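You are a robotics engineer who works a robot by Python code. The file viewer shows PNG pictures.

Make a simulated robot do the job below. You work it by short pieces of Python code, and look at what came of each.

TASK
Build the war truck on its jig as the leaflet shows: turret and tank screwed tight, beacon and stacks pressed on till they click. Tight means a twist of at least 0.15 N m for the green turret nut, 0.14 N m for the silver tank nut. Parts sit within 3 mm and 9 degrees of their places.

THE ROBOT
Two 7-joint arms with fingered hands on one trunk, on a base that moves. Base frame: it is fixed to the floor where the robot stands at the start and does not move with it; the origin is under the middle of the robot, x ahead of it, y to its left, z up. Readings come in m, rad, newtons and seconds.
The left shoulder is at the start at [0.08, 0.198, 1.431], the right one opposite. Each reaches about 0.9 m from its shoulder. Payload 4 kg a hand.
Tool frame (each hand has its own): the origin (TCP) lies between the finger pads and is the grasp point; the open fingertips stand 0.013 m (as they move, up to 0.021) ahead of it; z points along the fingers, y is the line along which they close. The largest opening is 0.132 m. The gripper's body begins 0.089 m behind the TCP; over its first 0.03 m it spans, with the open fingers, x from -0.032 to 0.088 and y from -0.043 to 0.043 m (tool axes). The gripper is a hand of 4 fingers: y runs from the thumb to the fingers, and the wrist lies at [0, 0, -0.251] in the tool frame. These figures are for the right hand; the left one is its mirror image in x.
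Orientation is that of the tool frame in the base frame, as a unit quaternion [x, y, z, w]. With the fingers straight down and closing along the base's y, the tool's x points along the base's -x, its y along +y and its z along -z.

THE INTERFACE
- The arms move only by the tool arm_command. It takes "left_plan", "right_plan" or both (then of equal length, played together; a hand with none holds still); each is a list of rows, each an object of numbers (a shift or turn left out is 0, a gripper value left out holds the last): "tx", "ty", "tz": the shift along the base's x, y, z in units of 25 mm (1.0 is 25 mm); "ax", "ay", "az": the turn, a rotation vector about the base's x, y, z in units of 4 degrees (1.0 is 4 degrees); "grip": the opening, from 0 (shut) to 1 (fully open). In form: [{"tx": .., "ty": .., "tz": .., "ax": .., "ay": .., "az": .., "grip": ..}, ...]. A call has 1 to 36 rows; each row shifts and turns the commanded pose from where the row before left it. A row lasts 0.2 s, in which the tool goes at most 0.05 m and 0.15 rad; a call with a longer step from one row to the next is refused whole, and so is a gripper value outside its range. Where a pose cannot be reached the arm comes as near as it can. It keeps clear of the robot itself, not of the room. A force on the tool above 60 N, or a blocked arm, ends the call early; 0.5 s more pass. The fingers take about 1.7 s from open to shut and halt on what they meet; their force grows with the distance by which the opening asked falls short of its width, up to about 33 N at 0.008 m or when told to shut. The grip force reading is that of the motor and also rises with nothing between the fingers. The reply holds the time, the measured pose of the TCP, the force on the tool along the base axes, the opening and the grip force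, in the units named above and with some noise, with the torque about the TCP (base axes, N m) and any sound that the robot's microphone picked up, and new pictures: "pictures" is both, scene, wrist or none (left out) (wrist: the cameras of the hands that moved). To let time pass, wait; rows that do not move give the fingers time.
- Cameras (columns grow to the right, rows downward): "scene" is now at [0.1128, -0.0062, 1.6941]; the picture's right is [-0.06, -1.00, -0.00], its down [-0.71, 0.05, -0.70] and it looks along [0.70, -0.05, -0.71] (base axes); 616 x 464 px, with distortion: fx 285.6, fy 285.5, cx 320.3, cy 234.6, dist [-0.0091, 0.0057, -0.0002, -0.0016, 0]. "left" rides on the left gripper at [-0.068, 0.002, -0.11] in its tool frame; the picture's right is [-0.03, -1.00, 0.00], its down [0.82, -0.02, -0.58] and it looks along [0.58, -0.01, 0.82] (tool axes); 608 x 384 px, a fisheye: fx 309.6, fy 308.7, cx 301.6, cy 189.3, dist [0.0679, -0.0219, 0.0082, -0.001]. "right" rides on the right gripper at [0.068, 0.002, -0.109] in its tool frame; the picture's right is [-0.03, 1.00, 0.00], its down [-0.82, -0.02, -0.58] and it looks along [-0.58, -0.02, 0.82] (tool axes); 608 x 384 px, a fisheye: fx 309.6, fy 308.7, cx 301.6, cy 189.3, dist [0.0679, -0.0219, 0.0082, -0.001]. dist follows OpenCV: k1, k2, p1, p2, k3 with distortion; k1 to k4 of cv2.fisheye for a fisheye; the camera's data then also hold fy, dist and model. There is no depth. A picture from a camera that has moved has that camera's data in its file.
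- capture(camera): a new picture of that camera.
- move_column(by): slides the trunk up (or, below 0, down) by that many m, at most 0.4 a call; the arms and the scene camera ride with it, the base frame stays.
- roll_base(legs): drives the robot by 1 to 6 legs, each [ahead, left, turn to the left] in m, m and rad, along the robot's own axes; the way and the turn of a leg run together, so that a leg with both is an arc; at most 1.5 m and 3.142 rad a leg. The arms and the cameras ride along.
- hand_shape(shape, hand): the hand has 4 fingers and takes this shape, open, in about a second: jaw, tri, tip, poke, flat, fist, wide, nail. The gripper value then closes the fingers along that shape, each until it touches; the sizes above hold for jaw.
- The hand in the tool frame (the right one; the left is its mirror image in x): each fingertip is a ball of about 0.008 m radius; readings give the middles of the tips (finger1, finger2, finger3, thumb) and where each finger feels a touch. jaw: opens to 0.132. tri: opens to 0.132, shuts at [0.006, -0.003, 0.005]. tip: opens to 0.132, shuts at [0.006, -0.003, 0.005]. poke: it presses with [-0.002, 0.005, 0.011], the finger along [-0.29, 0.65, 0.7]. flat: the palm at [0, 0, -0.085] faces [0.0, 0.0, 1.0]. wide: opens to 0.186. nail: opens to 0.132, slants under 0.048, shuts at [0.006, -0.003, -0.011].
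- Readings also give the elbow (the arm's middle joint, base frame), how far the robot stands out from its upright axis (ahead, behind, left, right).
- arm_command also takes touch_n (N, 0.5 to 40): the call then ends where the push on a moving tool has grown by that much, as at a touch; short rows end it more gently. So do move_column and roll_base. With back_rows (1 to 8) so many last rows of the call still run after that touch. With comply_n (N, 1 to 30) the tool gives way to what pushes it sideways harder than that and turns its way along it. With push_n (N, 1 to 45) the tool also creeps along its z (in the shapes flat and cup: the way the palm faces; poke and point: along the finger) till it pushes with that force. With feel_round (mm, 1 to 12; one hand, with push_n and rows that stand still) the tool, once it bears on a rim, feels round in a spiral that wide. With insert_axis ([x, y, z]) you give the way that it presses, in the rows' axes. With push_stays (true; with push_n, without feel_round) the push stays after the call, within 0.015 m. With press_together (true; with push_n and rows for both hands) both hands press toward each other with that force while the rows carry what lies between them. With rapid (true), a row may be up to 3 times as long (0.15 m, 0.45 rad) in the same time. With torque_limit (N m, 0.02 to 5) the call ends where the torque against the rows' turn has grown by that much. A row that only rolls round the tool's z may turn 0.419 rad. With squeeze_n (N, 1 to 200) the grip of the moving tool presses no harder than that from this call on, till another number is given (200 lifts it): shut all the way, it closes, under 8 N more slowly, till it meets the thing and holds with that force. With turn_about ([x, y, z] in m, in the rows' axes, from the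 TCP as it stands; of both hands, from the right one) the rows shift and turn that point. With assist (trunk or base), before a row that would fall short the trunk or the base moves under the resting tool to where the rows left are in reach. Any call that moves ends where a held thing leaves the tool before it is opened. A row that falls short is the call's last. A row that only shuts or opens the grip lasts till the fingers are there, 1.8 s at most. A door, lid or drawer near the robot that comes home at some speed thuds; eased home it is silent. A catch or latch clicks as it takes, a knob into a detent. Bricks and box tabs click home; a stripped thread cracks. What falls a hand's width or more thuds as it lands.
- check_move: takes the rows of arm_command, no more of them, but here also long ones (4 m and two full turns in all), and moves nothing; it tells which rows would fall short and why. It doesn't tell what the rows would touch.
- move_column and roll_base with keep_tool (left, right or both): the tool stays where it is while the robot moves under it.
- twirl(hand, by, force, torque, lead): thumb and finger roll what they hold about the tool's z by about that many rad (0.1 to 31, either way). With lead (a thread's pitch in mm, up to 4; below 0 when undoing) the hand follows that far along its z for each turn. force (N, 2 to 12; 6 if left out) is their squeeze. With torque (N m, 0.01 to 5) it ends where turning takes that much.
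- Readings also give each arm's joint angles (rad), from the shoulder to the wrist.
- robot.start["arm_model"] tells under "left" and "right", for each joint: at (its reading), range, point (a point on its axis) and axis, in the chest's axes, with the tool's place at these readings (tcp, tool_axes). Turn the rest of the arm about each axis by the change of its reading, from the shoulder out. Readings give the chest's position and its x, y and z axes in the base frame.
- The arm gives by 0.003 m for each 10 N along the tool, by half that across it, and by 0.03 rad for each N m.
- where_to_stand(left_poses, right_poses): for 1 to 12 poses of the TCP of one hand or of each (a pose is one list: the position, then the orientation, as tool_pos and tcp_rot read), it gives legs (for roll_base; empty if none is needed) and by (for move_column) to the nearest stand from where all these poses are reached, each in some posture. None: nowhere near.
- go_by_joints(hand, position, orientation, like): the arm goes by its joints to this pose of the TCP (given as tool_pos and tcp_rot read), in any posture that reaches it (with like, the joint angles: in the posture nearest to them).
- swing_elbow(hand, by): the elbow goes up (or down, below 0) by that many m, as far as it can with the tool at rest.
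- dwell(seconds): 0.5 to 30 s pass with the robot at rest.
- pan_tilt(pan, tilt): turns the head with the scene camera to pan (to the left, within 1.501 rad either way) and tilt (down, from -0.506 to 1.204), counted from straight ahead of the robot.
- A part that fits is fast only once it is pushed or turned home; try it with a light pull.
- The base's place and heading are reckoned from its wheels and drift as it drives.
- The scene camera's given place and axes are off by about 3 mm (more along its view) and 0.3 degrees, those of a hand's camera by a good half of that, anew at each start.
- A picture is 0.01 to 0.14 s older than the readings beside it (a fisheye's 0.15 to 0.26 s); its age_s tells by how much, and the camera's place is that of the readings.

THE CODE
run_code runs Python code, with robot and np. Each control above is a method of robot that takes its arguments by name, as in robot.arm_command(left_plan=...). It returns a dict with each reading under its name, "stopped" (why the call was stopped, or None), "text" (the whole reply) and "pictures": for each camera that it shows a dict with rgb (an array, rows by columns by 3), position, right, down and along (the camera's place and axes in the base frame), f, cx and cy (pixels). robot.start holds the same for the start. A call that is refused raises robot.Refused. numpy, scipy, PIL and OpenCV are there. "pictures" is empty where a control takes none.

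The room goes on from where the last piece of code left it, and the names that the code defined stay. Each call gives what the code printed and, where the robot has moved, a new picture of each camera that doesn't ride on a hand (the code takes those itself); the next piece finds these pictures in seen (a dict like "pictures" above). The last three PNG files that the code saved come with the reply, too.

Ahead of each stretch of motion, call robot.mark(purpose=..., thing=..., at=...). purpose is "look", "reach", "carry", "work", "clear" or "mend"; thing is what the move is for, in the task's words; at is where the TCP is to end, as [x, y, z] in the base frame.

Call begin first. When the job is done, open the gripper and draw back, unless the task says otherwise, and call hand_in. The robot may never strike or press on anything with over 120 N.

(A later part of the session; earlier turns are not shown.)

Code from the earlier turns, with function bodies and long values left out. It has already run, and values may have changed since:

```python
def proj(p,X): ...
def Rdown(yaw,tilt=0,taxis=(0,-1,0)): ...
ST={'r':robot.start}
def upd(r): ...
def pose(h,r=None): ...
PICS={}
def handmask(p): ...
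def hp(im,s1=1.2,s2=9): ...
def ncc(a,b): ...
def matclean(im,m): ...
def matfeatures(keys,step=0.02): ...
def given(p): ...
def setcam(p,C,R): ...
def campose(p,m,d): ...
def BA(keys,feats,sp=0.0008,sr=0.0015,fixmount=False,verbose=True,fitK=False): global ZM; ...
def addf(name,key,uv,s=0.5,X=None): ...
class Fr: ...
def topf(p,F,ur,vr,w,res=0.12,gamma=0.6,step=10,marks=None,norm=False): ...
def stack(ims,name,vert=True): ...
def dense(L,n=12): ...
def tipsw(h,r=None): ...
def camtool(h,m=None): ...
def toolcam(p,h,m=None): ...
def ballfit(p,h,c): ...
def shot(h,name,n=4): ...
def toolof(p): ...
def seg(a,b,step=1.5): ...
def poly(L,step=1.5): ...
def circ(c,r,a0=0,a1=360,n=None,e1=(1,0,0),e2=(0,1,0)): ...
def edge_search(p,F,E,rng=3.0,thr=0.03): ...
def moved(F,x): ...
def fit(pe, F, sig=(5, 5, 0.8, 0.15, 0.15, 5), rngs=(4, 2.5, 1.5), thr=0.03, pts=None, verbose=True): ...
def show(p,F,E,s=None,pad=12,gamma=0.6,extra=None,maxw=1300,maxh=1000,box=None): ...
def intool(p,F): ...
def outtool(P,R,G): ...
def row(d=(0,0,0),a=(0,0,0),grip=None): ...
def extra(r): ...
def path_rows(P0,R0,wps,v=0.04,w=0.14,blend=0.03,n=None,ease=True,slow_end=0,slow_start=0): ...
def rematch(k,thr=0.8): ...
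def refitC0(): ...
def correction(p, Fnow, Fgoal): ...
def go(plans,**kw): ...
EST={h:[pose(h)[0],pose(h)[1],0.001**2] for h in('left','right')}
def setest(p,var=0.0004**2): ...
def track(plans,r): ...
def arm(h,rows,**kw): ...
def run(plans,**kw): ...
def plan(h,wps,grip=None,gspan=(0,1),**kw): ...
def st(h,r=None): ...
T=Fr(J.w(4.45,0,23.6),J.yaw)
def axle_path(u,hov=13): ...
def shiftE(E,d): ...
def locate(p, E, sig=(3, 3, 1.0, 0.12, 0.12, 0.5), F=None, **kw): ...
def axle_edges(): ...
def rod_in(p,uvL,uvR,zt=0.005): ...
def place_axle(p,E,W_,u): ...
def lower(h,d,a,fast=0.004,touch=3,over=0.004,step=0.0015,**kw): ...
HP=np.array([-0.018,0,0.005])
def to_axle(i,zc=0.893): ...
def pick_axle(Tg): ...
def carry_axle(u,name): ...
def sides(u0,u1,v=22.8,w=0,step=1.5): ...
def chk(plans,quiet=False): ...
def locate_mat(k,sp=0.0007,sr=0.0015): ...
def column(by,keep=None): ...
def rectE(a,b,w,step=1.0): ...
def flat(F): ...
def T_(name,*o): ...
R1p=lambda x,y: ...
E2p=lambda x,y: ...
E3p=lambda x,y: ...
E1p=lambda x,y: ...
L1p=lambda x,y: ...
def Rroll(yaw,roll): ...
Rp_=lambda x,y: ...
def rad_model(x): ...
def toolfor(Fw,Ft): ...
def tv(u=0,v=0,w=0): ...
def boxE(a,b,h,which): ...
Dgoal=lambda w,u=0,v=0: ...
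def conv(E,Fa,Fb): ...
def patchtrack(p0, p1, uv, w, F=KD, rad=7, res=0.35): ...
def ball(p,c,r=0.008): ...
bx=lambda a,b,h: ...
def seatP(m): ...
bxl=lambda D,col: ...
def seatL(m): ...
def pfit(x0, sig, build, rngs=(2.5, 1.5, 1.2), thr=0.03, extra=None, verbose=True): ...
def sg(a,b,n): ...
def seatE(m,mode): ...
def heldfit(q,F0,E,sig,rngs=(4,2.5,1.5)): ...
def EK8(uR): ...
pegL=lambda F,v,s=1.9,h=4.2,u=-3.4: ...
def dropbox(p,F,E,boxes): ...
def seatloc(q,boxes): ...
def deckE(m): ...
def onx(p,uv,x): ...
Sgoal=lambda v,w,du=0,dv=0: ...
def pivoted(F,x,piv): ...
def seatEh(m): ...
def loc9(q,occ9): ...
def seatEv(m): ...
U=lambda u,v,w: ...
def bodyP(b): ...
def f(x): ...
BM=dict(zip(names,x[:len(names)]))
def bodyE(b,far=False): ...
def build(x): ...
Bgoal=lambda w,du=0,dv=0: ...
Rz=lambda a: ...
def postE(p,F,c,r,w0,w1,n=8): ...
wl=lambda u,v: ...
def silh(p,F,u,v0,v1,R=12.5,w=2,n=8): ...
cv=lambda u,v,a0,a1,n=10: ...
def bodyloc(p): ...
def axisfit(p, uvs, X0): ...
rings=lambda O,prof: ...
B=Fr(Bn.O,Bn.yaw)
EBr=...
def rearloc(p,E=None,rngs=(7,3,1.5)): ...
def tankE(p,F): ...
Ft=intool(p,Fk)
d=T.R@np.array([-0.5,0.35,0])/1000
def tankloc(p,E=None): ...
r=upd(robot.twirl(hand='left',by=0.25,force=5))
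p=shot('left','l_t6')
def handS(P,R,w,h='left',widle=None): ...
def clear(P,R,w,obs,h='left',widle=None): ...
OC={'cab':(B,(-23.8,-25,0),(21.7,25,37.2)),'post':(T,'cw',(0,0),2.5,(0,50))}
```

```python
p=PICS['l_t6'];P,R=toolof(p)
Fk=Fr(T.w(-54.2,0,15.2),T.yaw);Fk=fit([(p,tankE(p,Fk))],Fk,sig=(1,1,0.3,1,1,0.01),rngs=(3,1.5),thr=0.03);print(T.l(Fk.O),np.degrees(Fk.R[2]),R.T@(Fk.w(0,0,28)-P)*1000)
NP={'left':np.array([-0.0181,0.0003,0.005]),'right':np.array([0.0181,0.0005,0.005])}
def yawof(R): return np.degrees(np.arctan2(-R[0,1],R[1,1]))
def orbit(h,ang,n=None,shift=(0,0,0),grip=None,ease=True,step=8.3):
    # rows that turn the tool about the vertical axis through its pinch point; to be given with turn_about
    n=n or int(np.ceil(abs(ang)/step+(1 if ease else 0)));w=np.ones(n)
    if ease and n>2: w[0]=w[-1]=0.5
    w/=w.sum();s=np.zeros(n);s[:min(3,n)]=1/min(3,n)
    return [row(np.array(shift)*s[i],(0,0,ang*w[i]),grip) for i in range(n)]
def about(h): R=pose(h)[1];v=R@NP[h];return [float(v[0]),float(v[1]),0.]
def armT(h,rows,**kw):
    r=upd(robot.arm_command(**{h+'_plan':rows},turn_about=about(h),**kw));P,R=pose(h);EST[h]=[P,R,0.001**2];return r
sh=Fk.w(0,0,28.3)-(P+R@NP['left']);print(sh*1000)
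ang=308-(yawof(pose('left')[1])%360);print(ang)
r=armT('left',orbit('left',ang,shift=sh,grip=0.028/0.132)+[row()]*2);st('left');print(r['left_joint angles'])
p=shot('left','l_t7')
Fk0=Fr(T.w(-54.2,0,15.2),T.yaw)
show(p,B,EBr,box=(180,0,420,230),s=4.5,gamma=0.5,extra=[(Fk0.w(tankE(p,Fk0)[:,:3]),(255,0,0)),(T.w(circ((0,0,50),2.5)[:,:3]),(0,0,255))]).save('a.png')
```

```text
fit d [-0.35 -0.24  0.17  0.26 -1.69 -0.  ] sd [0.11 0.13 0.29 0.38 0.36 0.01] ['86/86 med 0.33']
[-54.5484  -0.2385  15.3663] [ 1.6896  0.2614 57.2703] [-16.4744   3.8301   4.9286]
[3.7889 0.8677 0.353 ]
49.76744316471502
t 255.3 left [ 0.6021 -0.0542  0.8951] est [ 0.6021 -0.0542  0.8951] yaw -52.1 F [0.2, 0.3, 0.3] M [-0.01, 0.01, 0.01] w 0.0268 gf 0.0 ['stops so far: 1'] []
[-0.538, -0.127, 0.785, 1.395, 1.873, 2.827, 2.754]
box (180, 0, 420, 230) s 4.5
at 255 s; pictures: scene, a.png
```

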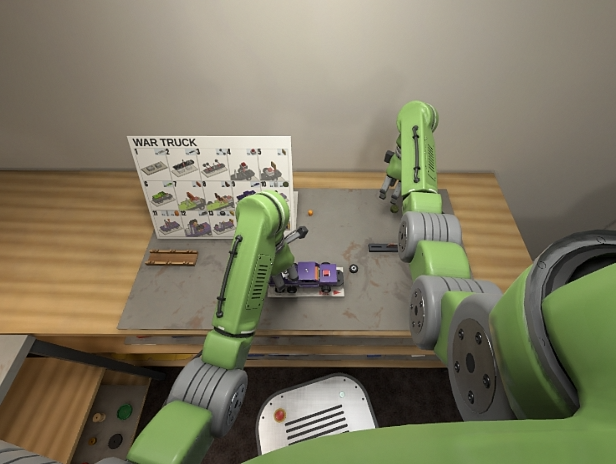

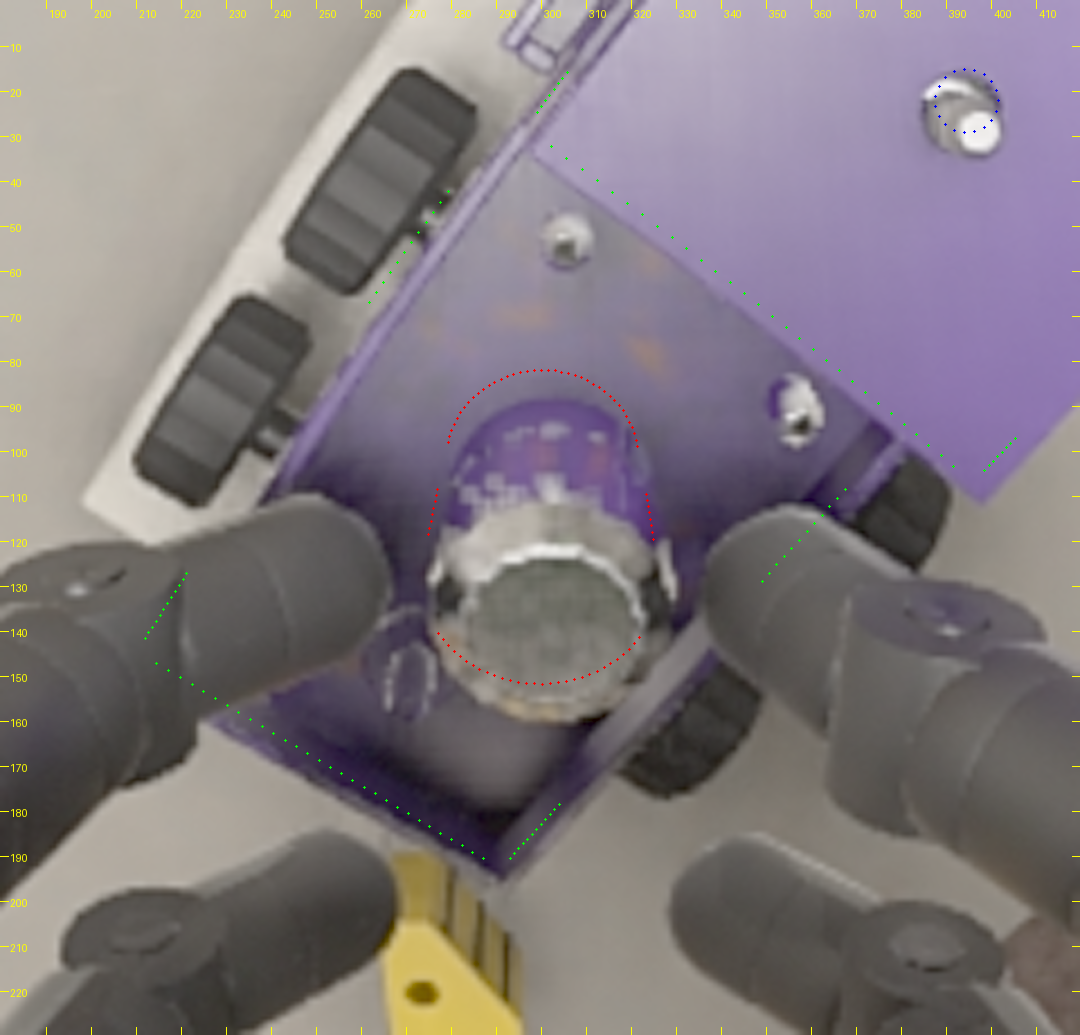

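```python
def tankintool(p):
    P,R=toolof(p);F=Fr(P+R@np.array([-0.018,0,0.0325]),T.yaw)
    F=fit([(p,tankE(p,F))],F,sig=(2,2,0.05,0.05,0.05,0.01),rngs=(5,3,1.5),thr=0.03,verbose=False);return R.T@(F.O-P)*1000
for k in('l_t4','l_t5','l_t6','l_t7'): print(k,tankintool(PICS[k]))
def tq(h,r=None):
    r=r or ST['r'];F=np.array(r.get(h+'_mean force',r[h+'_wrist_force']));M=np.array(r[h+'_moment']);v=np.array(about(h))
    return round(float(M[2]-np.cross(v,F)[2]),3),F
e=tankintool(PICS['l_t7'])-np.r_[tankintool(PICS['l_t4'])[:2],0];e[2]=0;R=pose('left')[1];print(e)
r=arm('left',[row(R@e/1000,grip=0.021/0.132),row(grip=0.006/0.132)],squeeze_n=9);st('left')
r=armT('left',orbit('left',-93)+[row()]*2,push_n=2.5,torque_limit=0.13);st('left');print(tq('left'))
p=shot('left','l_t8');print(tankintool(p))
show(p,B,EBr,box=(180,0,420,230),s=4.5,gamma=0.5,extra=[(Fk0.w(tankE(p,Fk0)[:,:3]),(255,0,0)),(T.w(circ((0,0,50),2.5)[:,:3]),(0,0,255))]).save('a.png')
```

```text
l_t4 [-17.5279   0.6676  32.4844]
l_t5 [-17.7916   0.6378  32.4821]
l_t6 [-18.1675   0.8686  32.4936]
l_t7 [-17.8285  -0.2924  32.4892]
[-0.3006 -0.96    0.    ]
t 256.7 left [ 0.6018 -0.0555  0.8946] est [ 0.6017 -0.0553  0.8948] yaw -52.1 F [0.7, 0.2, -0.5] M [-0.01, 0.01, 0.0] w 0.0141 gf 8.6 ['stops so far: 1'] [('left_touch', [[-0.0176, 0.011, 0.0045], None, None, [-0.0176, -0.0089, 0.0045]])]
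t 259.9 left [ 0.6281 -0.0589  0.8924] est [ 0.6281 -0.0589  0.8924] yaw -145.2 F [1.3, 0.0, 2.4] M [-0.02, 0.01, 0.03] w 0.0137 gf 8.9 ['stops so far: 1'] [('left_touch', [[-0.0174, 0.0111, 0.0051], None, None, [-0.0179, -0.0104, 0.0049]])]
(0.004, array([ 1.99, -0.33,  2.06]))
[-17.0416   1.1662  32.4982]
box (180, 0, 420, 230) s 4.5
at 260 s; pictures: scene, a.png
```

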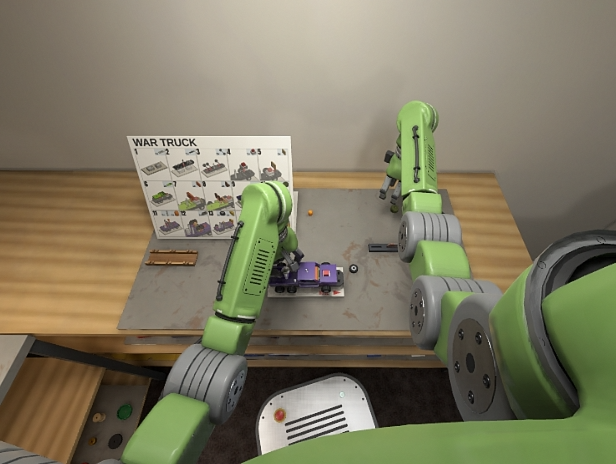

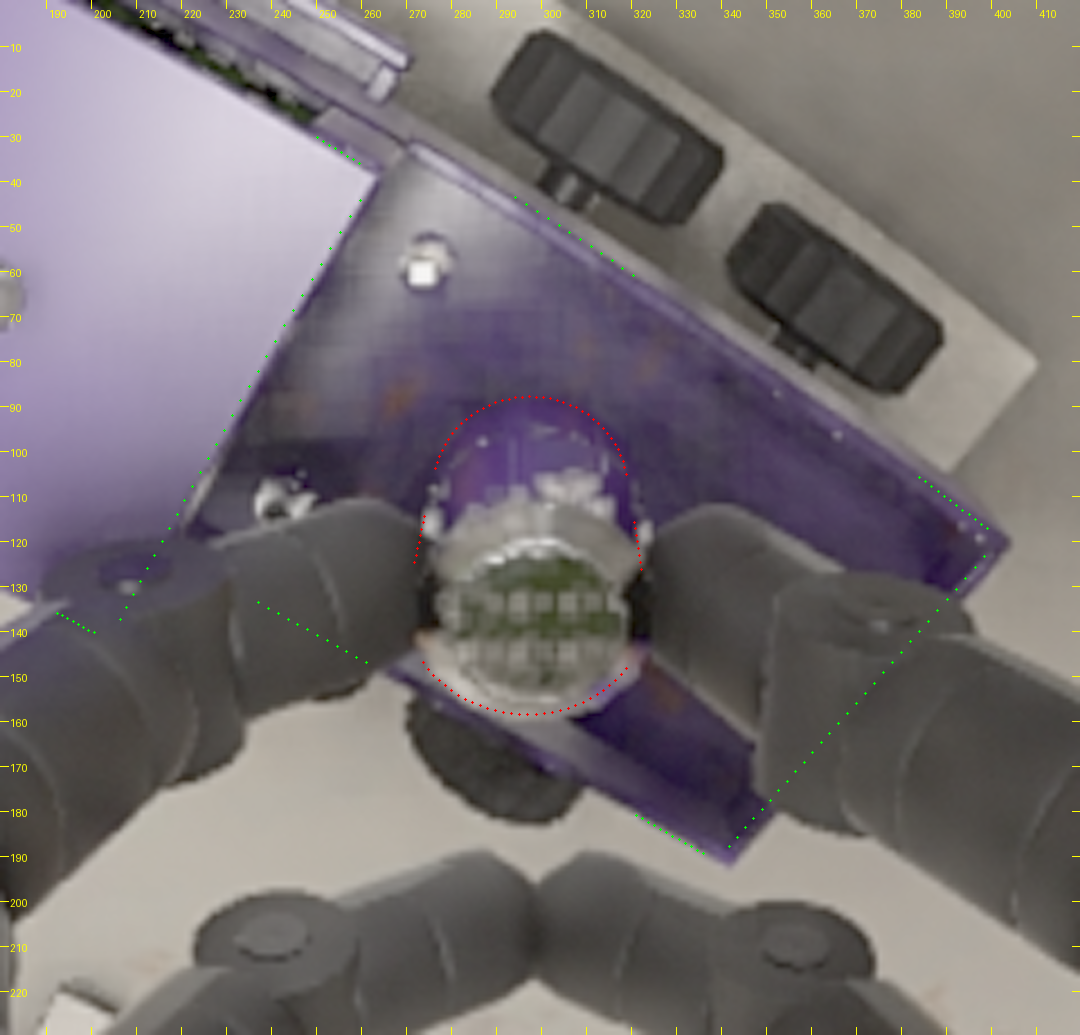

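```python
def vis(p,F,E,w,occ=(),widle=None,margin=1.5):
    P,R=toolof(p);C,rad=handS(P,R,w,p['hand'],widle);rad=rad+margin
    for c,r_ in occ: C=np.vstack([C,c]);rad=np.r_[rad,r_]
    X=F.w(E[:,:3]);D=X-p['position'];L=np.linalg.norm(D,axis=1);D=D/L[:,None];c=C-p['position']
    t=D@c.T;d2=(c**2).sum(1)[None]-t**2
    hid=((d2<(rad[None]/1000)**2)&(t<L[:,None])&(t>0)).any(1);uv=proj(p,X)
    return E[~hid&(uv[:,0]>3)&(uv[:,0]<604)&(uv[:,1]>3)&(uv[:,1]<380)]
b=BM
EBall=np.vstack([sg((b['rr'],-24,b['hR']),(b['rr'],24,b['hR']),30),sg((b['uT'],-24,b['hT']),(b['uT'],24,b['hT']),30)]+[sg((-23,s*b['rw'],b['hR']),(20,s*b['rw'],b['hR']),25) for s in(1,-1)]+[sg((-30,s*b['hw'],b['hT']),(-97,s*b['hw'],b['hT']),40) for s in(1,-1)])
def tankh(p,w,E0=None,img=False):
    occ=[(T.w(-54.2,0,z),12) for z in(20,26,32,38,42)]
    c=B.l(p['position']);E=EBall[~((np.abs(EBall[:,1])>25.5)&(np.sign(EBall[:,1])==np.sign(c[1]))&(abs(c[1])>22))]
    s=np.sign(c[1]);EJ_=conv(np.vstack([sg((-100,s*43.6,-23.6),(20,s*43.6,-23.6),40),sg((-107.7,s*42,-23.6),(-107.7,s*33,-23.6),6)]),T,B)
    E=vis(p,B,np.vstack([E,EJ_]),w,occ);locate(p,E,F=B,sig=(3,3,1.5,0.1,0.1,0.3),rngs=(7,3,1.5),verbose=False)
    F=Fr(T.w(-54.2,-0.1,13.5),T.yaw);F=fit([(p,tankE(p,F))],F,sig=(0.1,0.1,3,0.05,0.05,0.01),rngs=(5,3,1.5),verbose=False)
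    P,R=toolof(p);print('tank',T.l(F.O).round(2),'pinch',T.l(P+R@NP['left']).round(2))
    if img: show(p,B,E,box=(180,0,420,230),s=4.5,gamma=0.5,extra=[(F.w(tankE(p,F)[:,:3]),(255,0,0))]).save(img)
    return F,T.l(P+R@NP['left'])
tankh(PICS['l_t7'],0.027);tankh(PICS['l_t8'],0.015,img='b.png')
r=arm('left',[row(grip=0.027/0.132)])
r=armT('left',orbit('left',93,shift=(0,0,0.001))+[row()]*2);st('left')
p=shot('left','l_t9');print(tankintool(p));tankh(p,0.027,img='a.png')
```

```text
tank [-54.16  -0.28  17.92] pinch [-54.68   0.01  43.74]
tank [-54.27  -0.09  15.47] pinch [-55.02  -0.68  41.68]
box (180, 0, 420, 230) s 4.5
t 264.2 left [ 0.6028 -0.0532  0.8952] est [ 0.6028 -0.0532  0.8952] yaw -52.2 F [0.1, -0.2, -0.1] M [0.0, -0.01, 0.01] w 0.027 gf 0.1 ['stops so far: 1'] []
[-19.1272   1.6368  32.4756]
tank [-54.18  -0.18  17.33] pinch [-54.99  -2.08  42.67]
box (180, 0, 420, 230) s 4.5
at 264 s; pictures: scene, b.png, a.png
```

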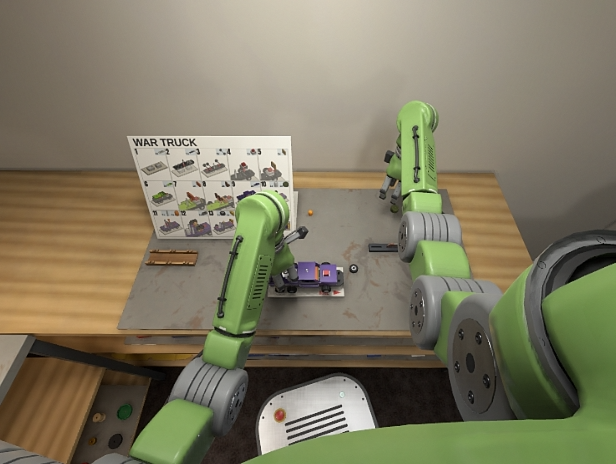

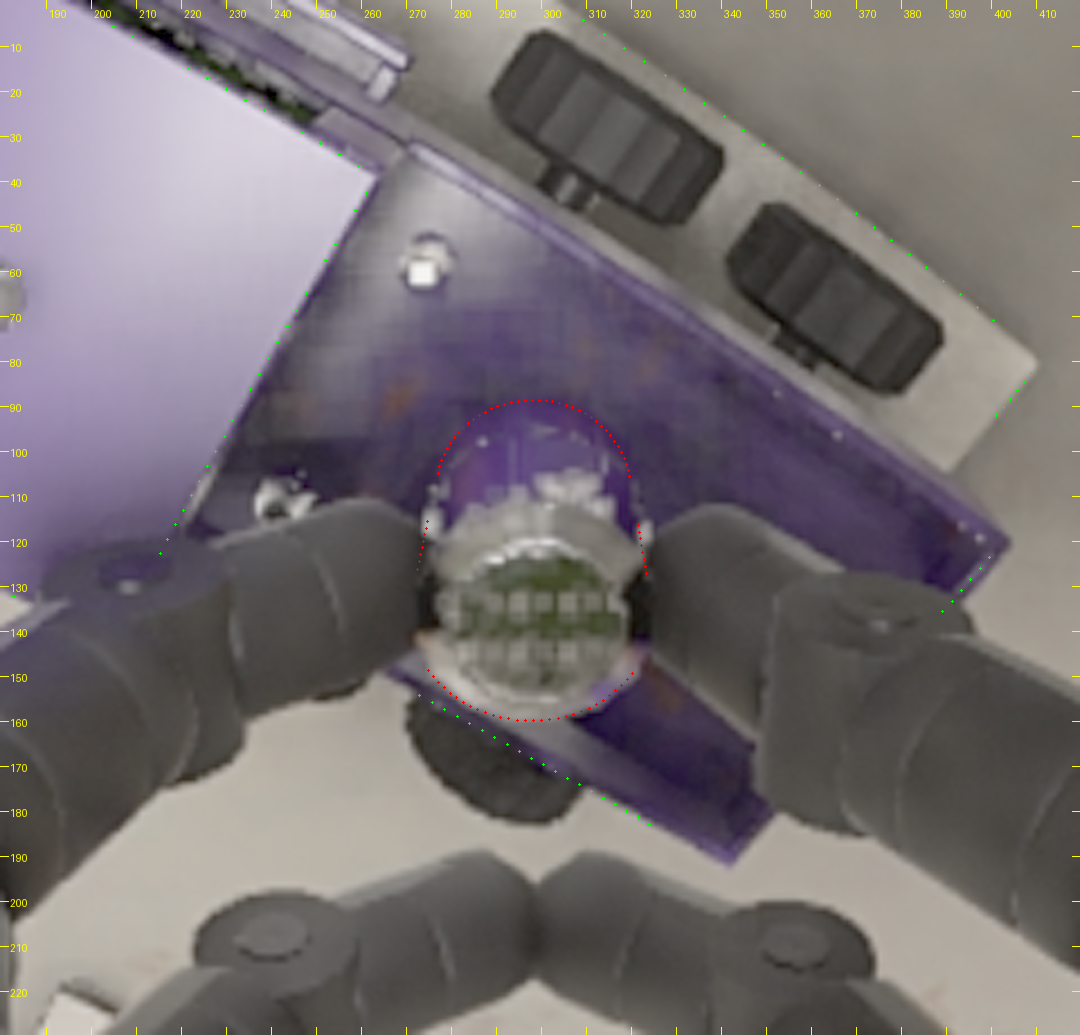

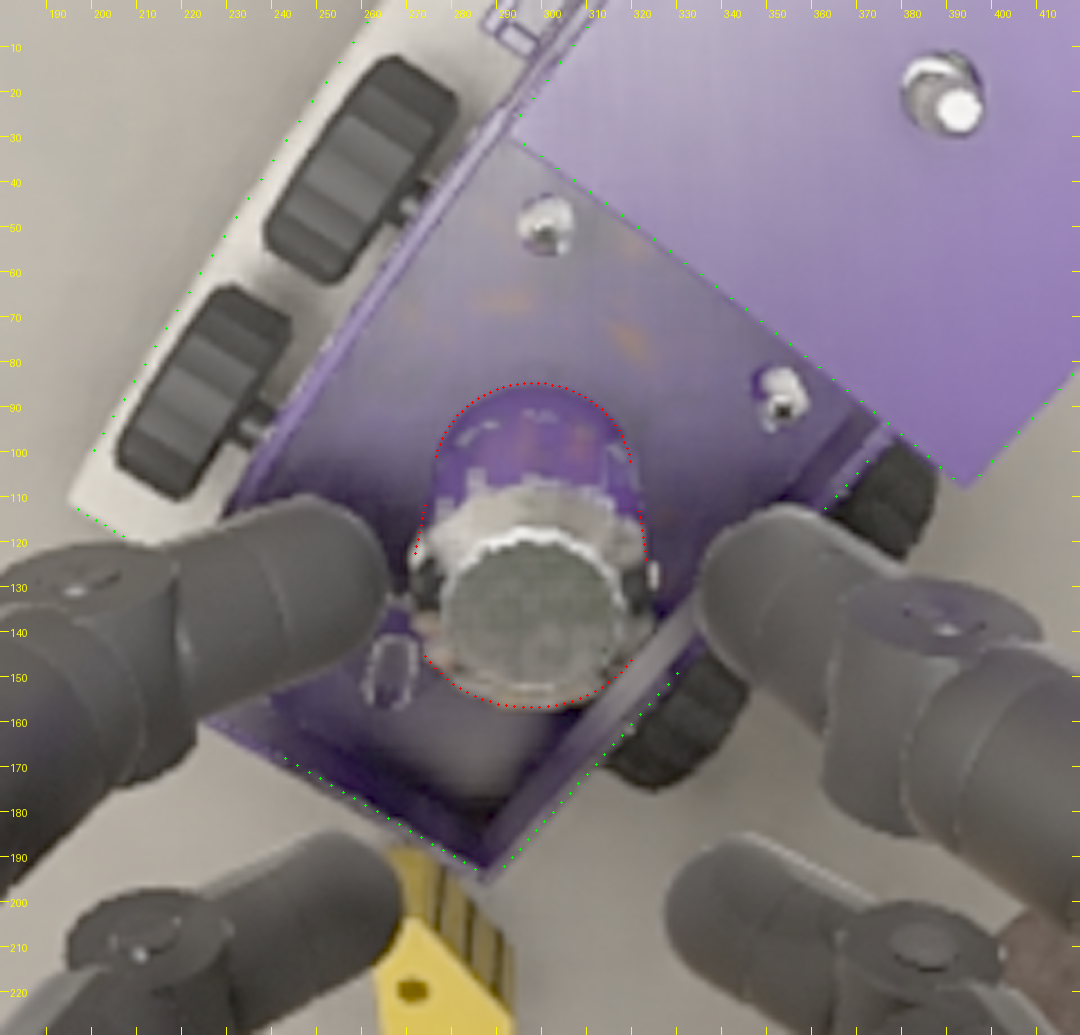

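```python
nom=np.array([-17.7,0.55,0])
def tankstroke(i,ang=93,lim=0.13):
    p=PICS['l_tk'];e=tankintool(p)-nom;e[2]=0;R=pose('left')[1]
    assert np.abs(e).max()<3.5,e
    r=arm('left',[row(R@e/1000,grip=0.021/0.132),row(grip=0.006/0.132)],squeeze_n=11)
    r=armT('left',orbit('left',-ang)+[row()]*2,push_n=2.0,torque_limit=lim)
    ya=yawof(pose('left')[1])%360;print(i,'e',e.round(1),'yaw %.1f'%ya,'z',r['left_tool_pos'][2],tq('left'),r['stopped'],[l for l in r['text'].split('\n') if 'sound' in l or 'hear' in l])
    return r,ya
def tankback(ya,dz=0.001,to=308):
    r=arm('left',[row(grip=0.027/0.132)])
    r=armT('left',orbit('left',to-ya,shift=np.array([0,0,dz])+T.R@np.array([0.3,1.0,0])/1000)+[row()]*2)
    p=shot('left','l_tk');return tankh(p,0.027,img='a.png')
PICS['l_tk']=PICS['l_t9']
for i in range(2,5):
    r,ya=tankstroke(i)
    if r['stopped']: break
    tankback(ya,0.0013)
```

```text
2 e [-1.5  1.1  0. ] yaw 214.9 z 0.8928 (0.009, array([0.17, 0.07, 1.74])) None []
tank [-54.2    0.04  16.96] pinch [-52.72   0.14  42.98]
box (180, 0, 420, 230) s 4.5
3 e [1.4 0.9 0. ] yaw 214.7 z 0.8929 (0.042, array([ 0.82, -2.65,  1.97])) None []
tank [-54.18   0.02  16.76] pinch [-54.37   1.55  43.9 ]
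box (180, 0, 420, 230) s 4.5
4 e [ 0.4 -1.4  0. ] yaw 215.3 z 0.8921 (0.017, array([-0.15, -1.03,  1.89])) None []
tank [-54.15  -0.22  17.04] pinch [-54.45  -0.09  42.83]
box (180, 0, 420, 230) s 4.5
at 291 s; pictures: scene, a.png
```

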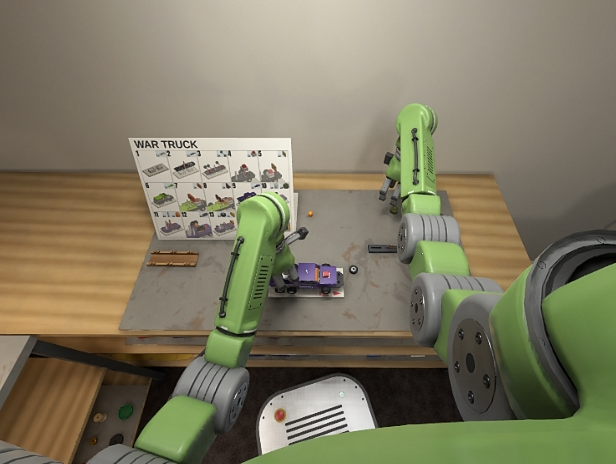

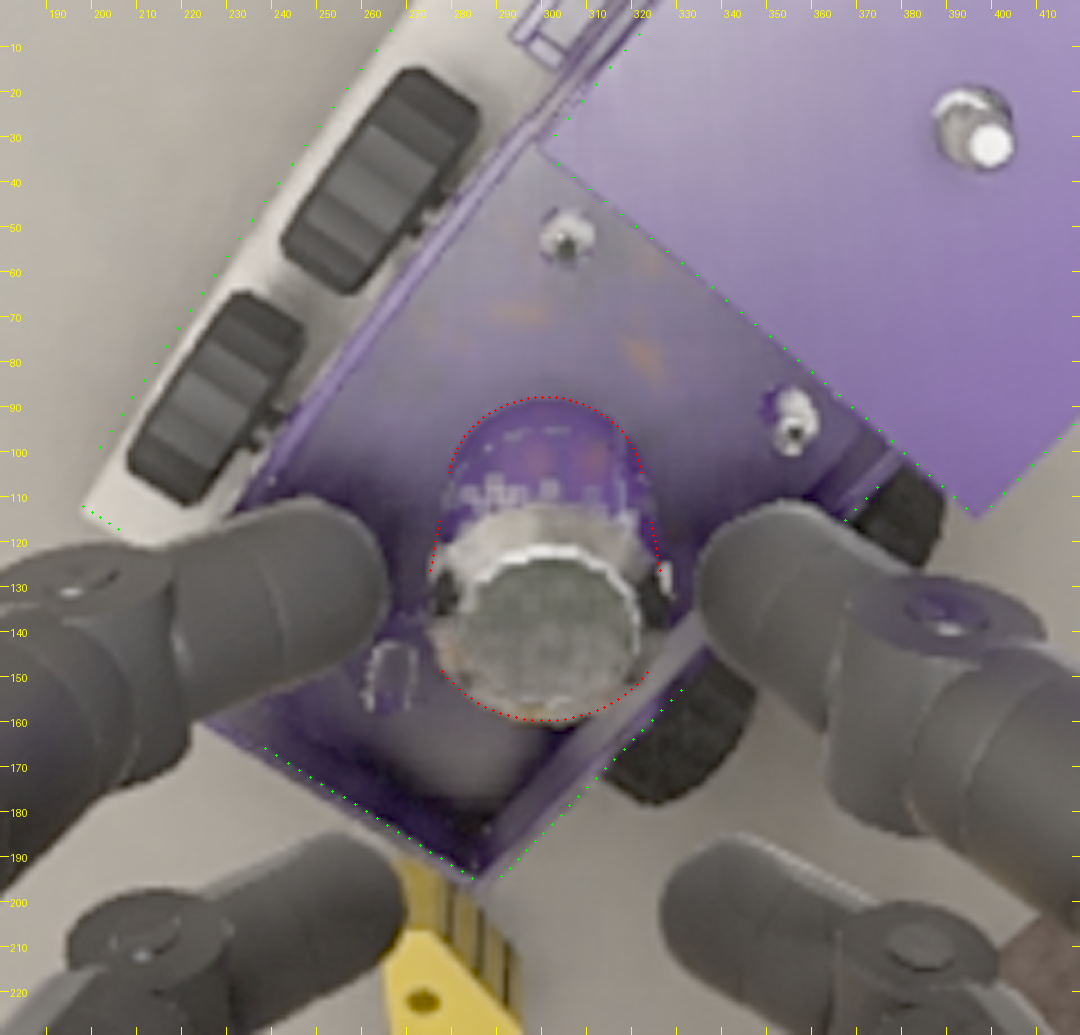

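```python
def tankh(p,w,img=False):
    s=np.sign(T.l(p['position'])[1]);a=np.degrees(np.arctan2(*T.l(p['position'])[1::-1]))
    E=np.vstack([sg((-105,s*43.6,-23.6),(-5,s*43.6,-23.6),40),sg((-107.7,s*42.5,-23.6),(-107.7,s*34,-23.6),16),circ((0,0,50),1.7,n=30)])
    E=vis(p,T,E,w);locate(p,E,F=T,sig=(3,3,1.5,0.05,0.05,0.2),rngs=(3,2,1.2),verbose=False)
    F=Fr(T.w(-54.1,0,15),T.yaw);F=fit([(p,tankE(p,F))],F,sig=(0.03,0.03,3,0.05,0.05,0.01),rngs=(3,2,1.5),verbose=False)
    P,R=toolof(p);print('tank',T.l(F.O).round(2),'pinch',T.l(P+R@NP['left']).round(2))
    im=show(p,T,E,box=(185,0,415,170),s=4.5,gamma=0.5,extra=[(F.w(tankE(p,F)[:,:3]),(255,0,0))])
    if img: im.save(img)
    return im
PICS['l_t10']=PICS['l_tk']
for k,nm in(('l_t7','a.png'),('l_t9',None),('l_t10','b.png')): tankh(PICS[k],0.027,nm)
```

```text
tank [-54.09  -0.03  17.79] pinch [-54.64   0.13  43.37]
box (185, 0, 415, 170) s 4.5
tank [-54.09  -0.02  17.25] pinch [-54.75  -2.04  42.67]
box (185, 0, 415, 170) s 4.5
tank [-54.1    0.01  15.16] pinch [-54.1    0.81  42.3 ]
box (185, 0, 415, 170) s 4.5
at 291 s; pictures: a.png, b.png
```

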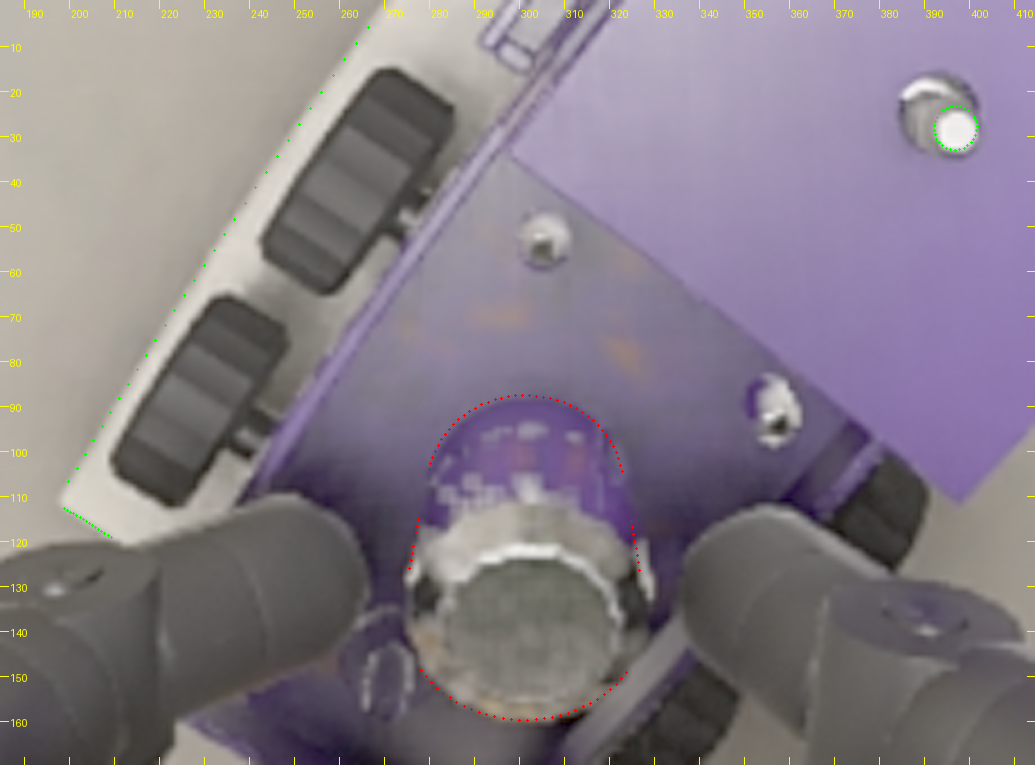

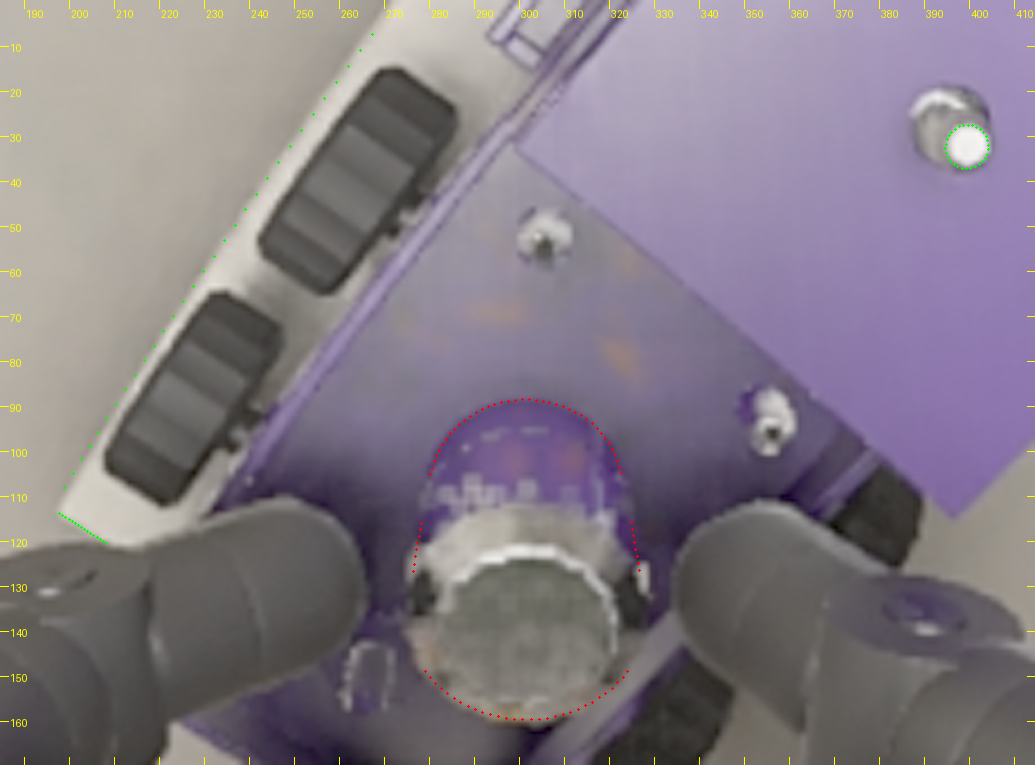

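```python
def tankh(p,w,img=False):
    occ=[(T.w(-54.2,0,z),12) for z in(20,26,32,38,42)]
    c=B.l(p['position']);E=EBall[~((np.abs(EBall[:,1])>25.5)&(np.sign(EBall[:,1])==np.sign(c[1]))&(abs(c[1])>22))]
    E=vis(p,B,E,w,occ);locate(p,E,F=B,sig=(3,3,2.5,0.05,0.05,2),rngs=(7,3,1.5,1.0),verbose=False)
    Ep=circ((0,0,50),1.7,n=30);Tp=fit([(p,Ep)],T,sig=(2,2,0.01,0.01,0.01,0.01),rngs=(3,1.5),verbose=False)
    def bld(x): F=Fr(moved(Tp,np.array([0,0,0,0,0,x[1]])).w(-54.1,0,15+x[0]),T.yaw);return [(p,F,tankE(p,F))]
    x=pfit([0,0],[4,1],bld,rngs=(4,2,1.5),verbose=False);F=bld(x)[0][1]
    P,R=toolof(p);pin=T.l(P+R@NP['left']);print('tank w %.2f'%(15+x[0]),'yaw %.2f'%x[1],'post',T.l(Tp.O).round(2),'pinch',pin.round(2))
    if img: show(p,B,E,box=(185,0,415,200),s=4.5,gamma=0.5,extra=[(F.w(tankE(p,F)[:,:3]),(255,0,0)),(Tp.w(Ep[:,:3]),(0,0,255))]).save(img)
    return 15+x[0],pin
for k,nm in(('l_t7','a.png'),('l_t9',None),('l_t10','b.png')): tankh(PICS[k],0.027,nm)
```

```text
tank w 17.08 yaw -0.60 post [-0.18 -0.46 -0.  ] pinch [-54.79   0.62  43.26]
box (185, 0, 415, 200) s 4.5
tank w 17.02 yaw -0.40 post [-0.23 -0.48 -0.  ] pinch [-54.98  -1.88  42.78]
tank w 16.58 yaw 0.20 post [-0.16 -0.46 -0.  ] pinch [-54.55  -0.43  42.49]
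box (185, 0, 415, 200) s 4.5
at 291 s; pictures: a.png, b.png
```

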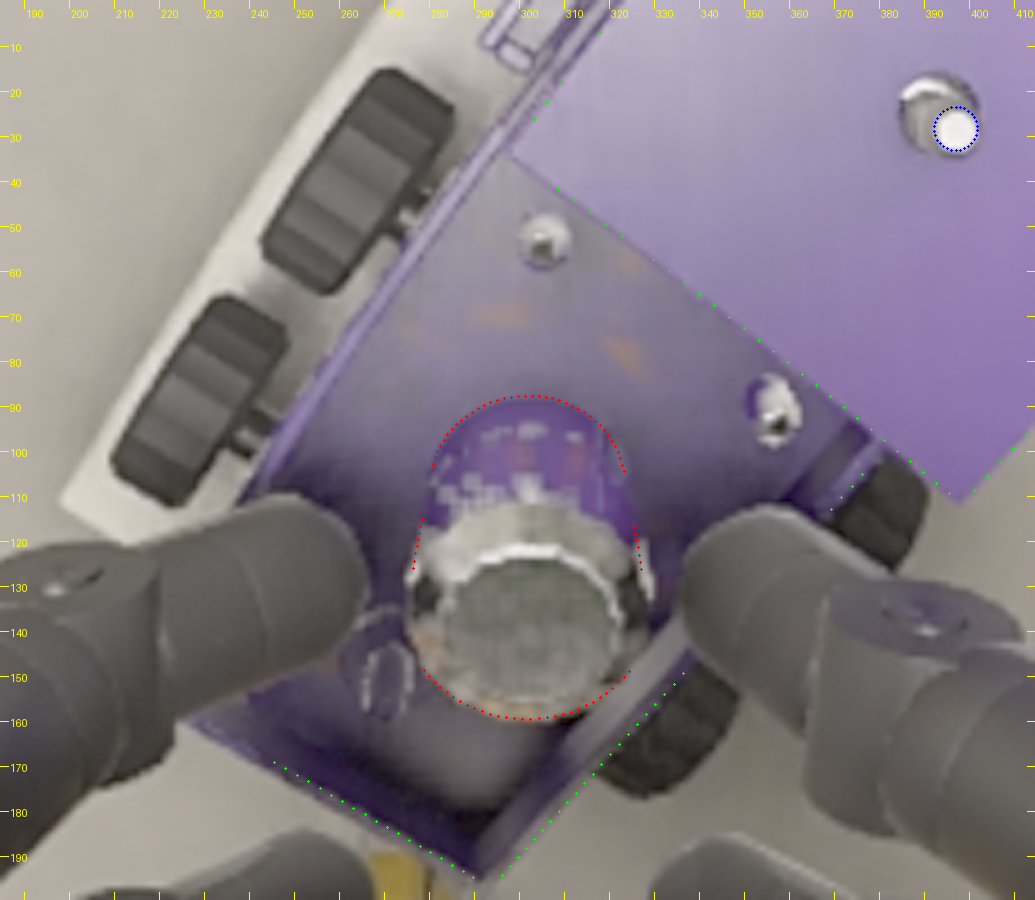

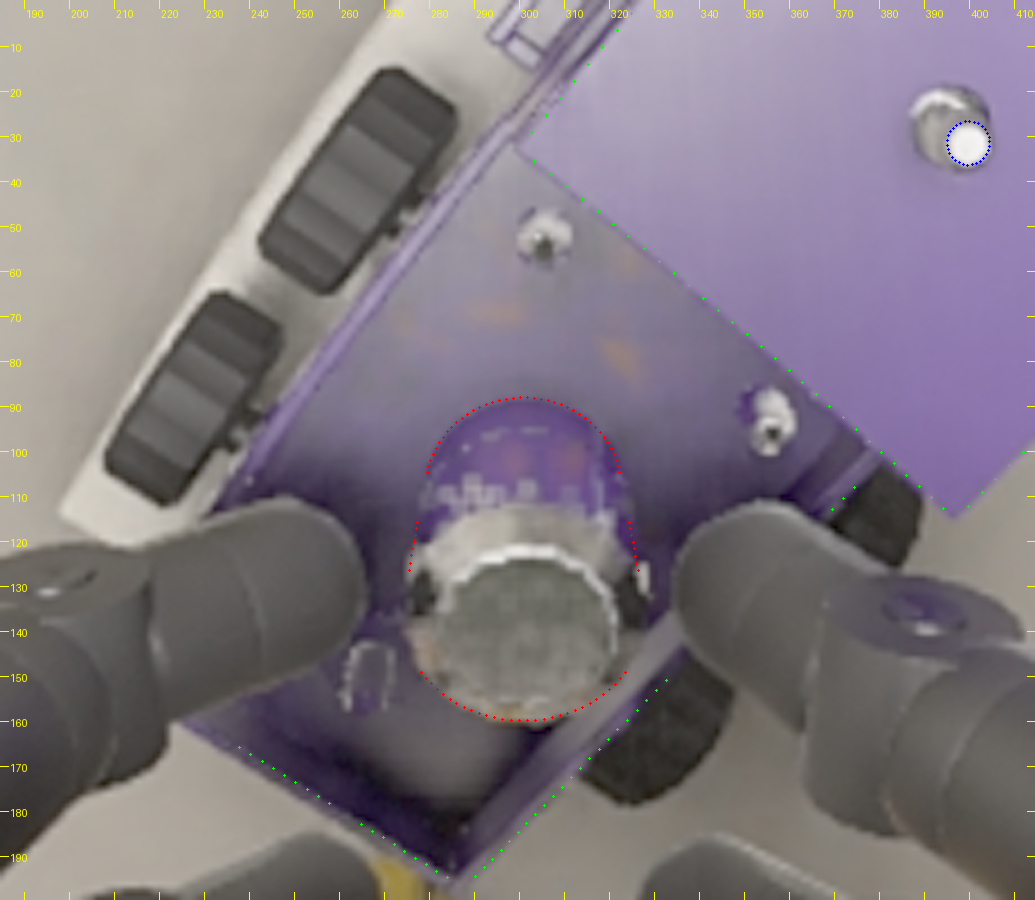

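```python
def tankstroke(i,to=213,lim=0.13,pin=None):
    p=PICS['l_tk'];e=tankintool(p)-nom;e[2]=0;R=pose('left')[1]
    assert np.abs(e).max()<3.5,e
    r=arm('left',[row(R@e/1000,grip=0.021/0.132),row(grip=0.006/0.132)],squeeze_n=11)
    r=armT('left',orbit('left',to-yawof(R)%360)+[row()],push_n=3.0,torque_limit=lim)
    ya=yawof(pose('left')[1])%360;print(i,'e',e.round(1),'yaw %.1f'%ya,'z',r['left_tool_pos'][2],tq('left'),r['stopped'],[l for l in r['text'].split('\n') if 'sound' in l or 'hear' in l])
    return r,ya
def tankback(ya,dz=0.001,to=319):
    r=arm('left',[row(grip=0.027/0.132)])
    r=armT('left',orbit('left',to-ya,shift=np.array([0,0,dz])+T.R@np.array([0.15,0.5,0])/1000)+[row()]*2)
    p=shot('left','l_tk');print('q7',r['left_joint angles'][6],end=' ');return tankh(p,0.027,img='a.png')
for i in range(5,9):
    r,ya=tankstroke(i)
    if r['stopped']: break
    hh,pin=tankback(ya,0.0015);PICS['l_tk%d'%i]=PICS['l_tk']
```

```text
5 e [ 0.1 -0.4  0. ] yaw 212.7 z 0.8912 (0.033, array([ 0.3, -0.9,  3.3])) None []
q7 2.972 tank w 15.97 yaw -0.00 post [-0.19 -0.67 -0.  ] pinch [-53.62  -1.09  41.87]
box (185, 0, 415, 200) s 4.5
6 e [0.4 0.9 0. ] yaw 212.8 z 0.8917 (0.024, array([-0.7, -2.2,  1.5])) None []
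q7 2.904 tank w 16.60 yaw -0.02 post [-0.02 -0.51 -0.  ] pinch [-54.19  -0.21  42.26]
box (185, 0, 415, 200) s 4.5
7 e [ 0.5 -0.2  0. ] yaw 213.1 z 0.8919 (0.01, array([-1.4, -4.3,  4.2])) None []
q7 2.901 tank w 16.20 yaw -0.02 post [-0.06 -0.41 -0.  ] pinch [-54.32  -0.06  40.64]
box (185, 0, 415, 200) s 4.5
8 e [ 1.1 -0.3  0. ] yaw 213.0 z 0.8906 (0.007, array([-1.7, -2.7,  3.3])) None []
q7 2.958 tank w 15.46 yaw 0.45 post [-0.07 -0.28 -0.  ] pinch [-55.43  -0.49  39.04]
box (185, 0, 415, 200) s 4.5
at 330 s; pictures: scene, a.png
```

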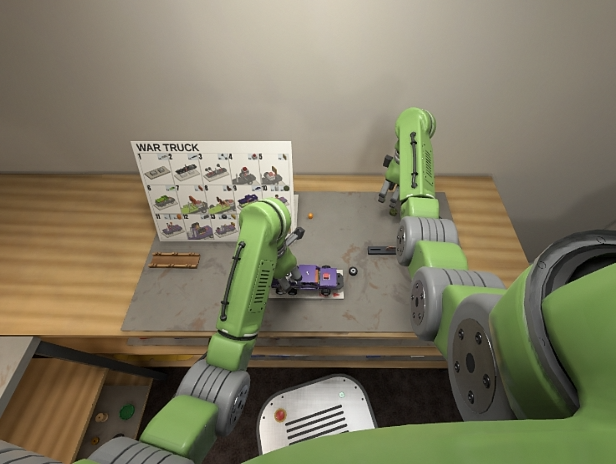

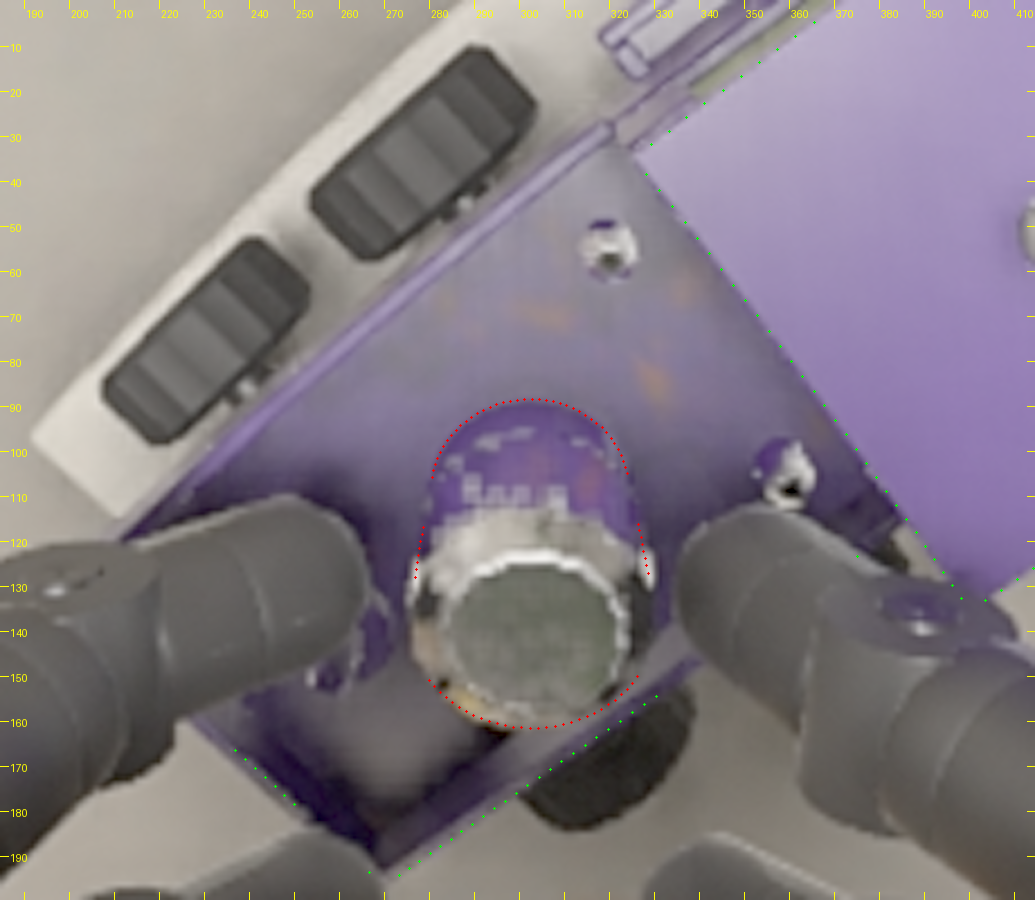

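```python
def tankstroke(i,dz=0,to=213,lim=0.13):
    p=PICS['l_tk'];e=tankintool(p)-nom;e[2]=0;R=pose('left')[1]
    assert np.abs(e).max()<3.5,e
    r=arm('left',[row(R@e/1000+[0,0,dz/1000],grip=0.021/0.132),row(grip=0.006/0.132)],squeeze_n=11)
    rows=orbit('left',to-yawof(R)%360);n=len(rows)
    for x in rows: x['tx']+=-0.0003/0.025/n;x['ty']+=-0.0008/0.025/n
    r=armT('left',rows+[row()]*2,push_n=2.0,torque_limit=lim)
    ya=yawof(pose('left')[1])%360;print(i,'e',e.round(1),'yaw %.1f'%ya,'z',r['left_tool_pos'][2],tq('left'),r['stopped'],[l for l in r['text'].split('\n') if 'sound' in l or 'hear' in l])
    return r,ya
def tankback(ya,dz=0.001,to=318):
    r=arm('left',[row(grip=0.027/0.132)])
    r=armT('left',orbit('left',to-ya,shift=np.array([0.0005,0.0005,dz]))+[row()]*2)
    p=shot('left','l_tk');print('q7',r['left_joint angles'][6],end=' ');return tankh(p,0.027,img='a.png')
for i in range(9,14):
    wt=15.3-0.225*(i-1)
    r,ya=tankstroke(i,dz=np.clip(wt+28-pin[2],-1,2.5))
    if r['stopped']: break
    hh,pin=tankback(ya,0.001);PICS['l_tk%d'%i]=PICS['l_tk']
```

```text
9 e [ 0.2 -0.7  0. ] yaw 212.6 z 0.8923 (-0.0, array([0.19, 1.44, 1.6 ])) None []
q7 2.896 tank w 15.75 yaw 0.15 post [-0.11 -0.23 -0.  ] pinch [-54.29  -0.39  41.5 ]
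box (185, 0, 415, 200) s 4.5
10 e [ 0.3 -0.1  0. ] yaw 212.6 z 0.8914 (-0.006, array([-0.22,  0.11,  2.18])) None []
q7 2.958 tank w 15.55 yaw 0.17 post [-0.06 -0.32 -0.  ] pinch [-53.35  -0.97  40.85]
box (185, 0, 415, 200) s 4.5
11 e [0.6 0.9 0. ] yaw 212.8 z 0.8917 (0.05, array([-2.09,  1.93,  1.86])) None []
q7 2.943 tank w 14.79 yaw 0.38 post [-0.1 -0.2 -0. ] pinch [-53.62  -0.21  41.6 ]
box (185, 0, 415, 200) s 4.5
12 e [0.6 0.2 0. ] yaw 212.6 z 0.8915 (0.023, array([-2.82,  0.31,  1.65])) None []
q7 2.943 tank w 14.56 yaw 0.24 post [-0.18 -0.42 -0.  ] pinch [-52.45   0.16  41.34]
box (185, 0, 415, 200) s 4.5
13 e [1.6 0.7 0. ] yaw 212.8 z 0.891 (0.032, array([-2.15,  2.66,  2.32])) None []
q7 2.937 tank w 14.14 yaw 0.42 post [-0.14 -0.24 -0.  ] pinch [-54.42   0.54  40.65]
box (185, 0, 415, 200) s 4.5
at 377 s; pictures: scene, a.png
```

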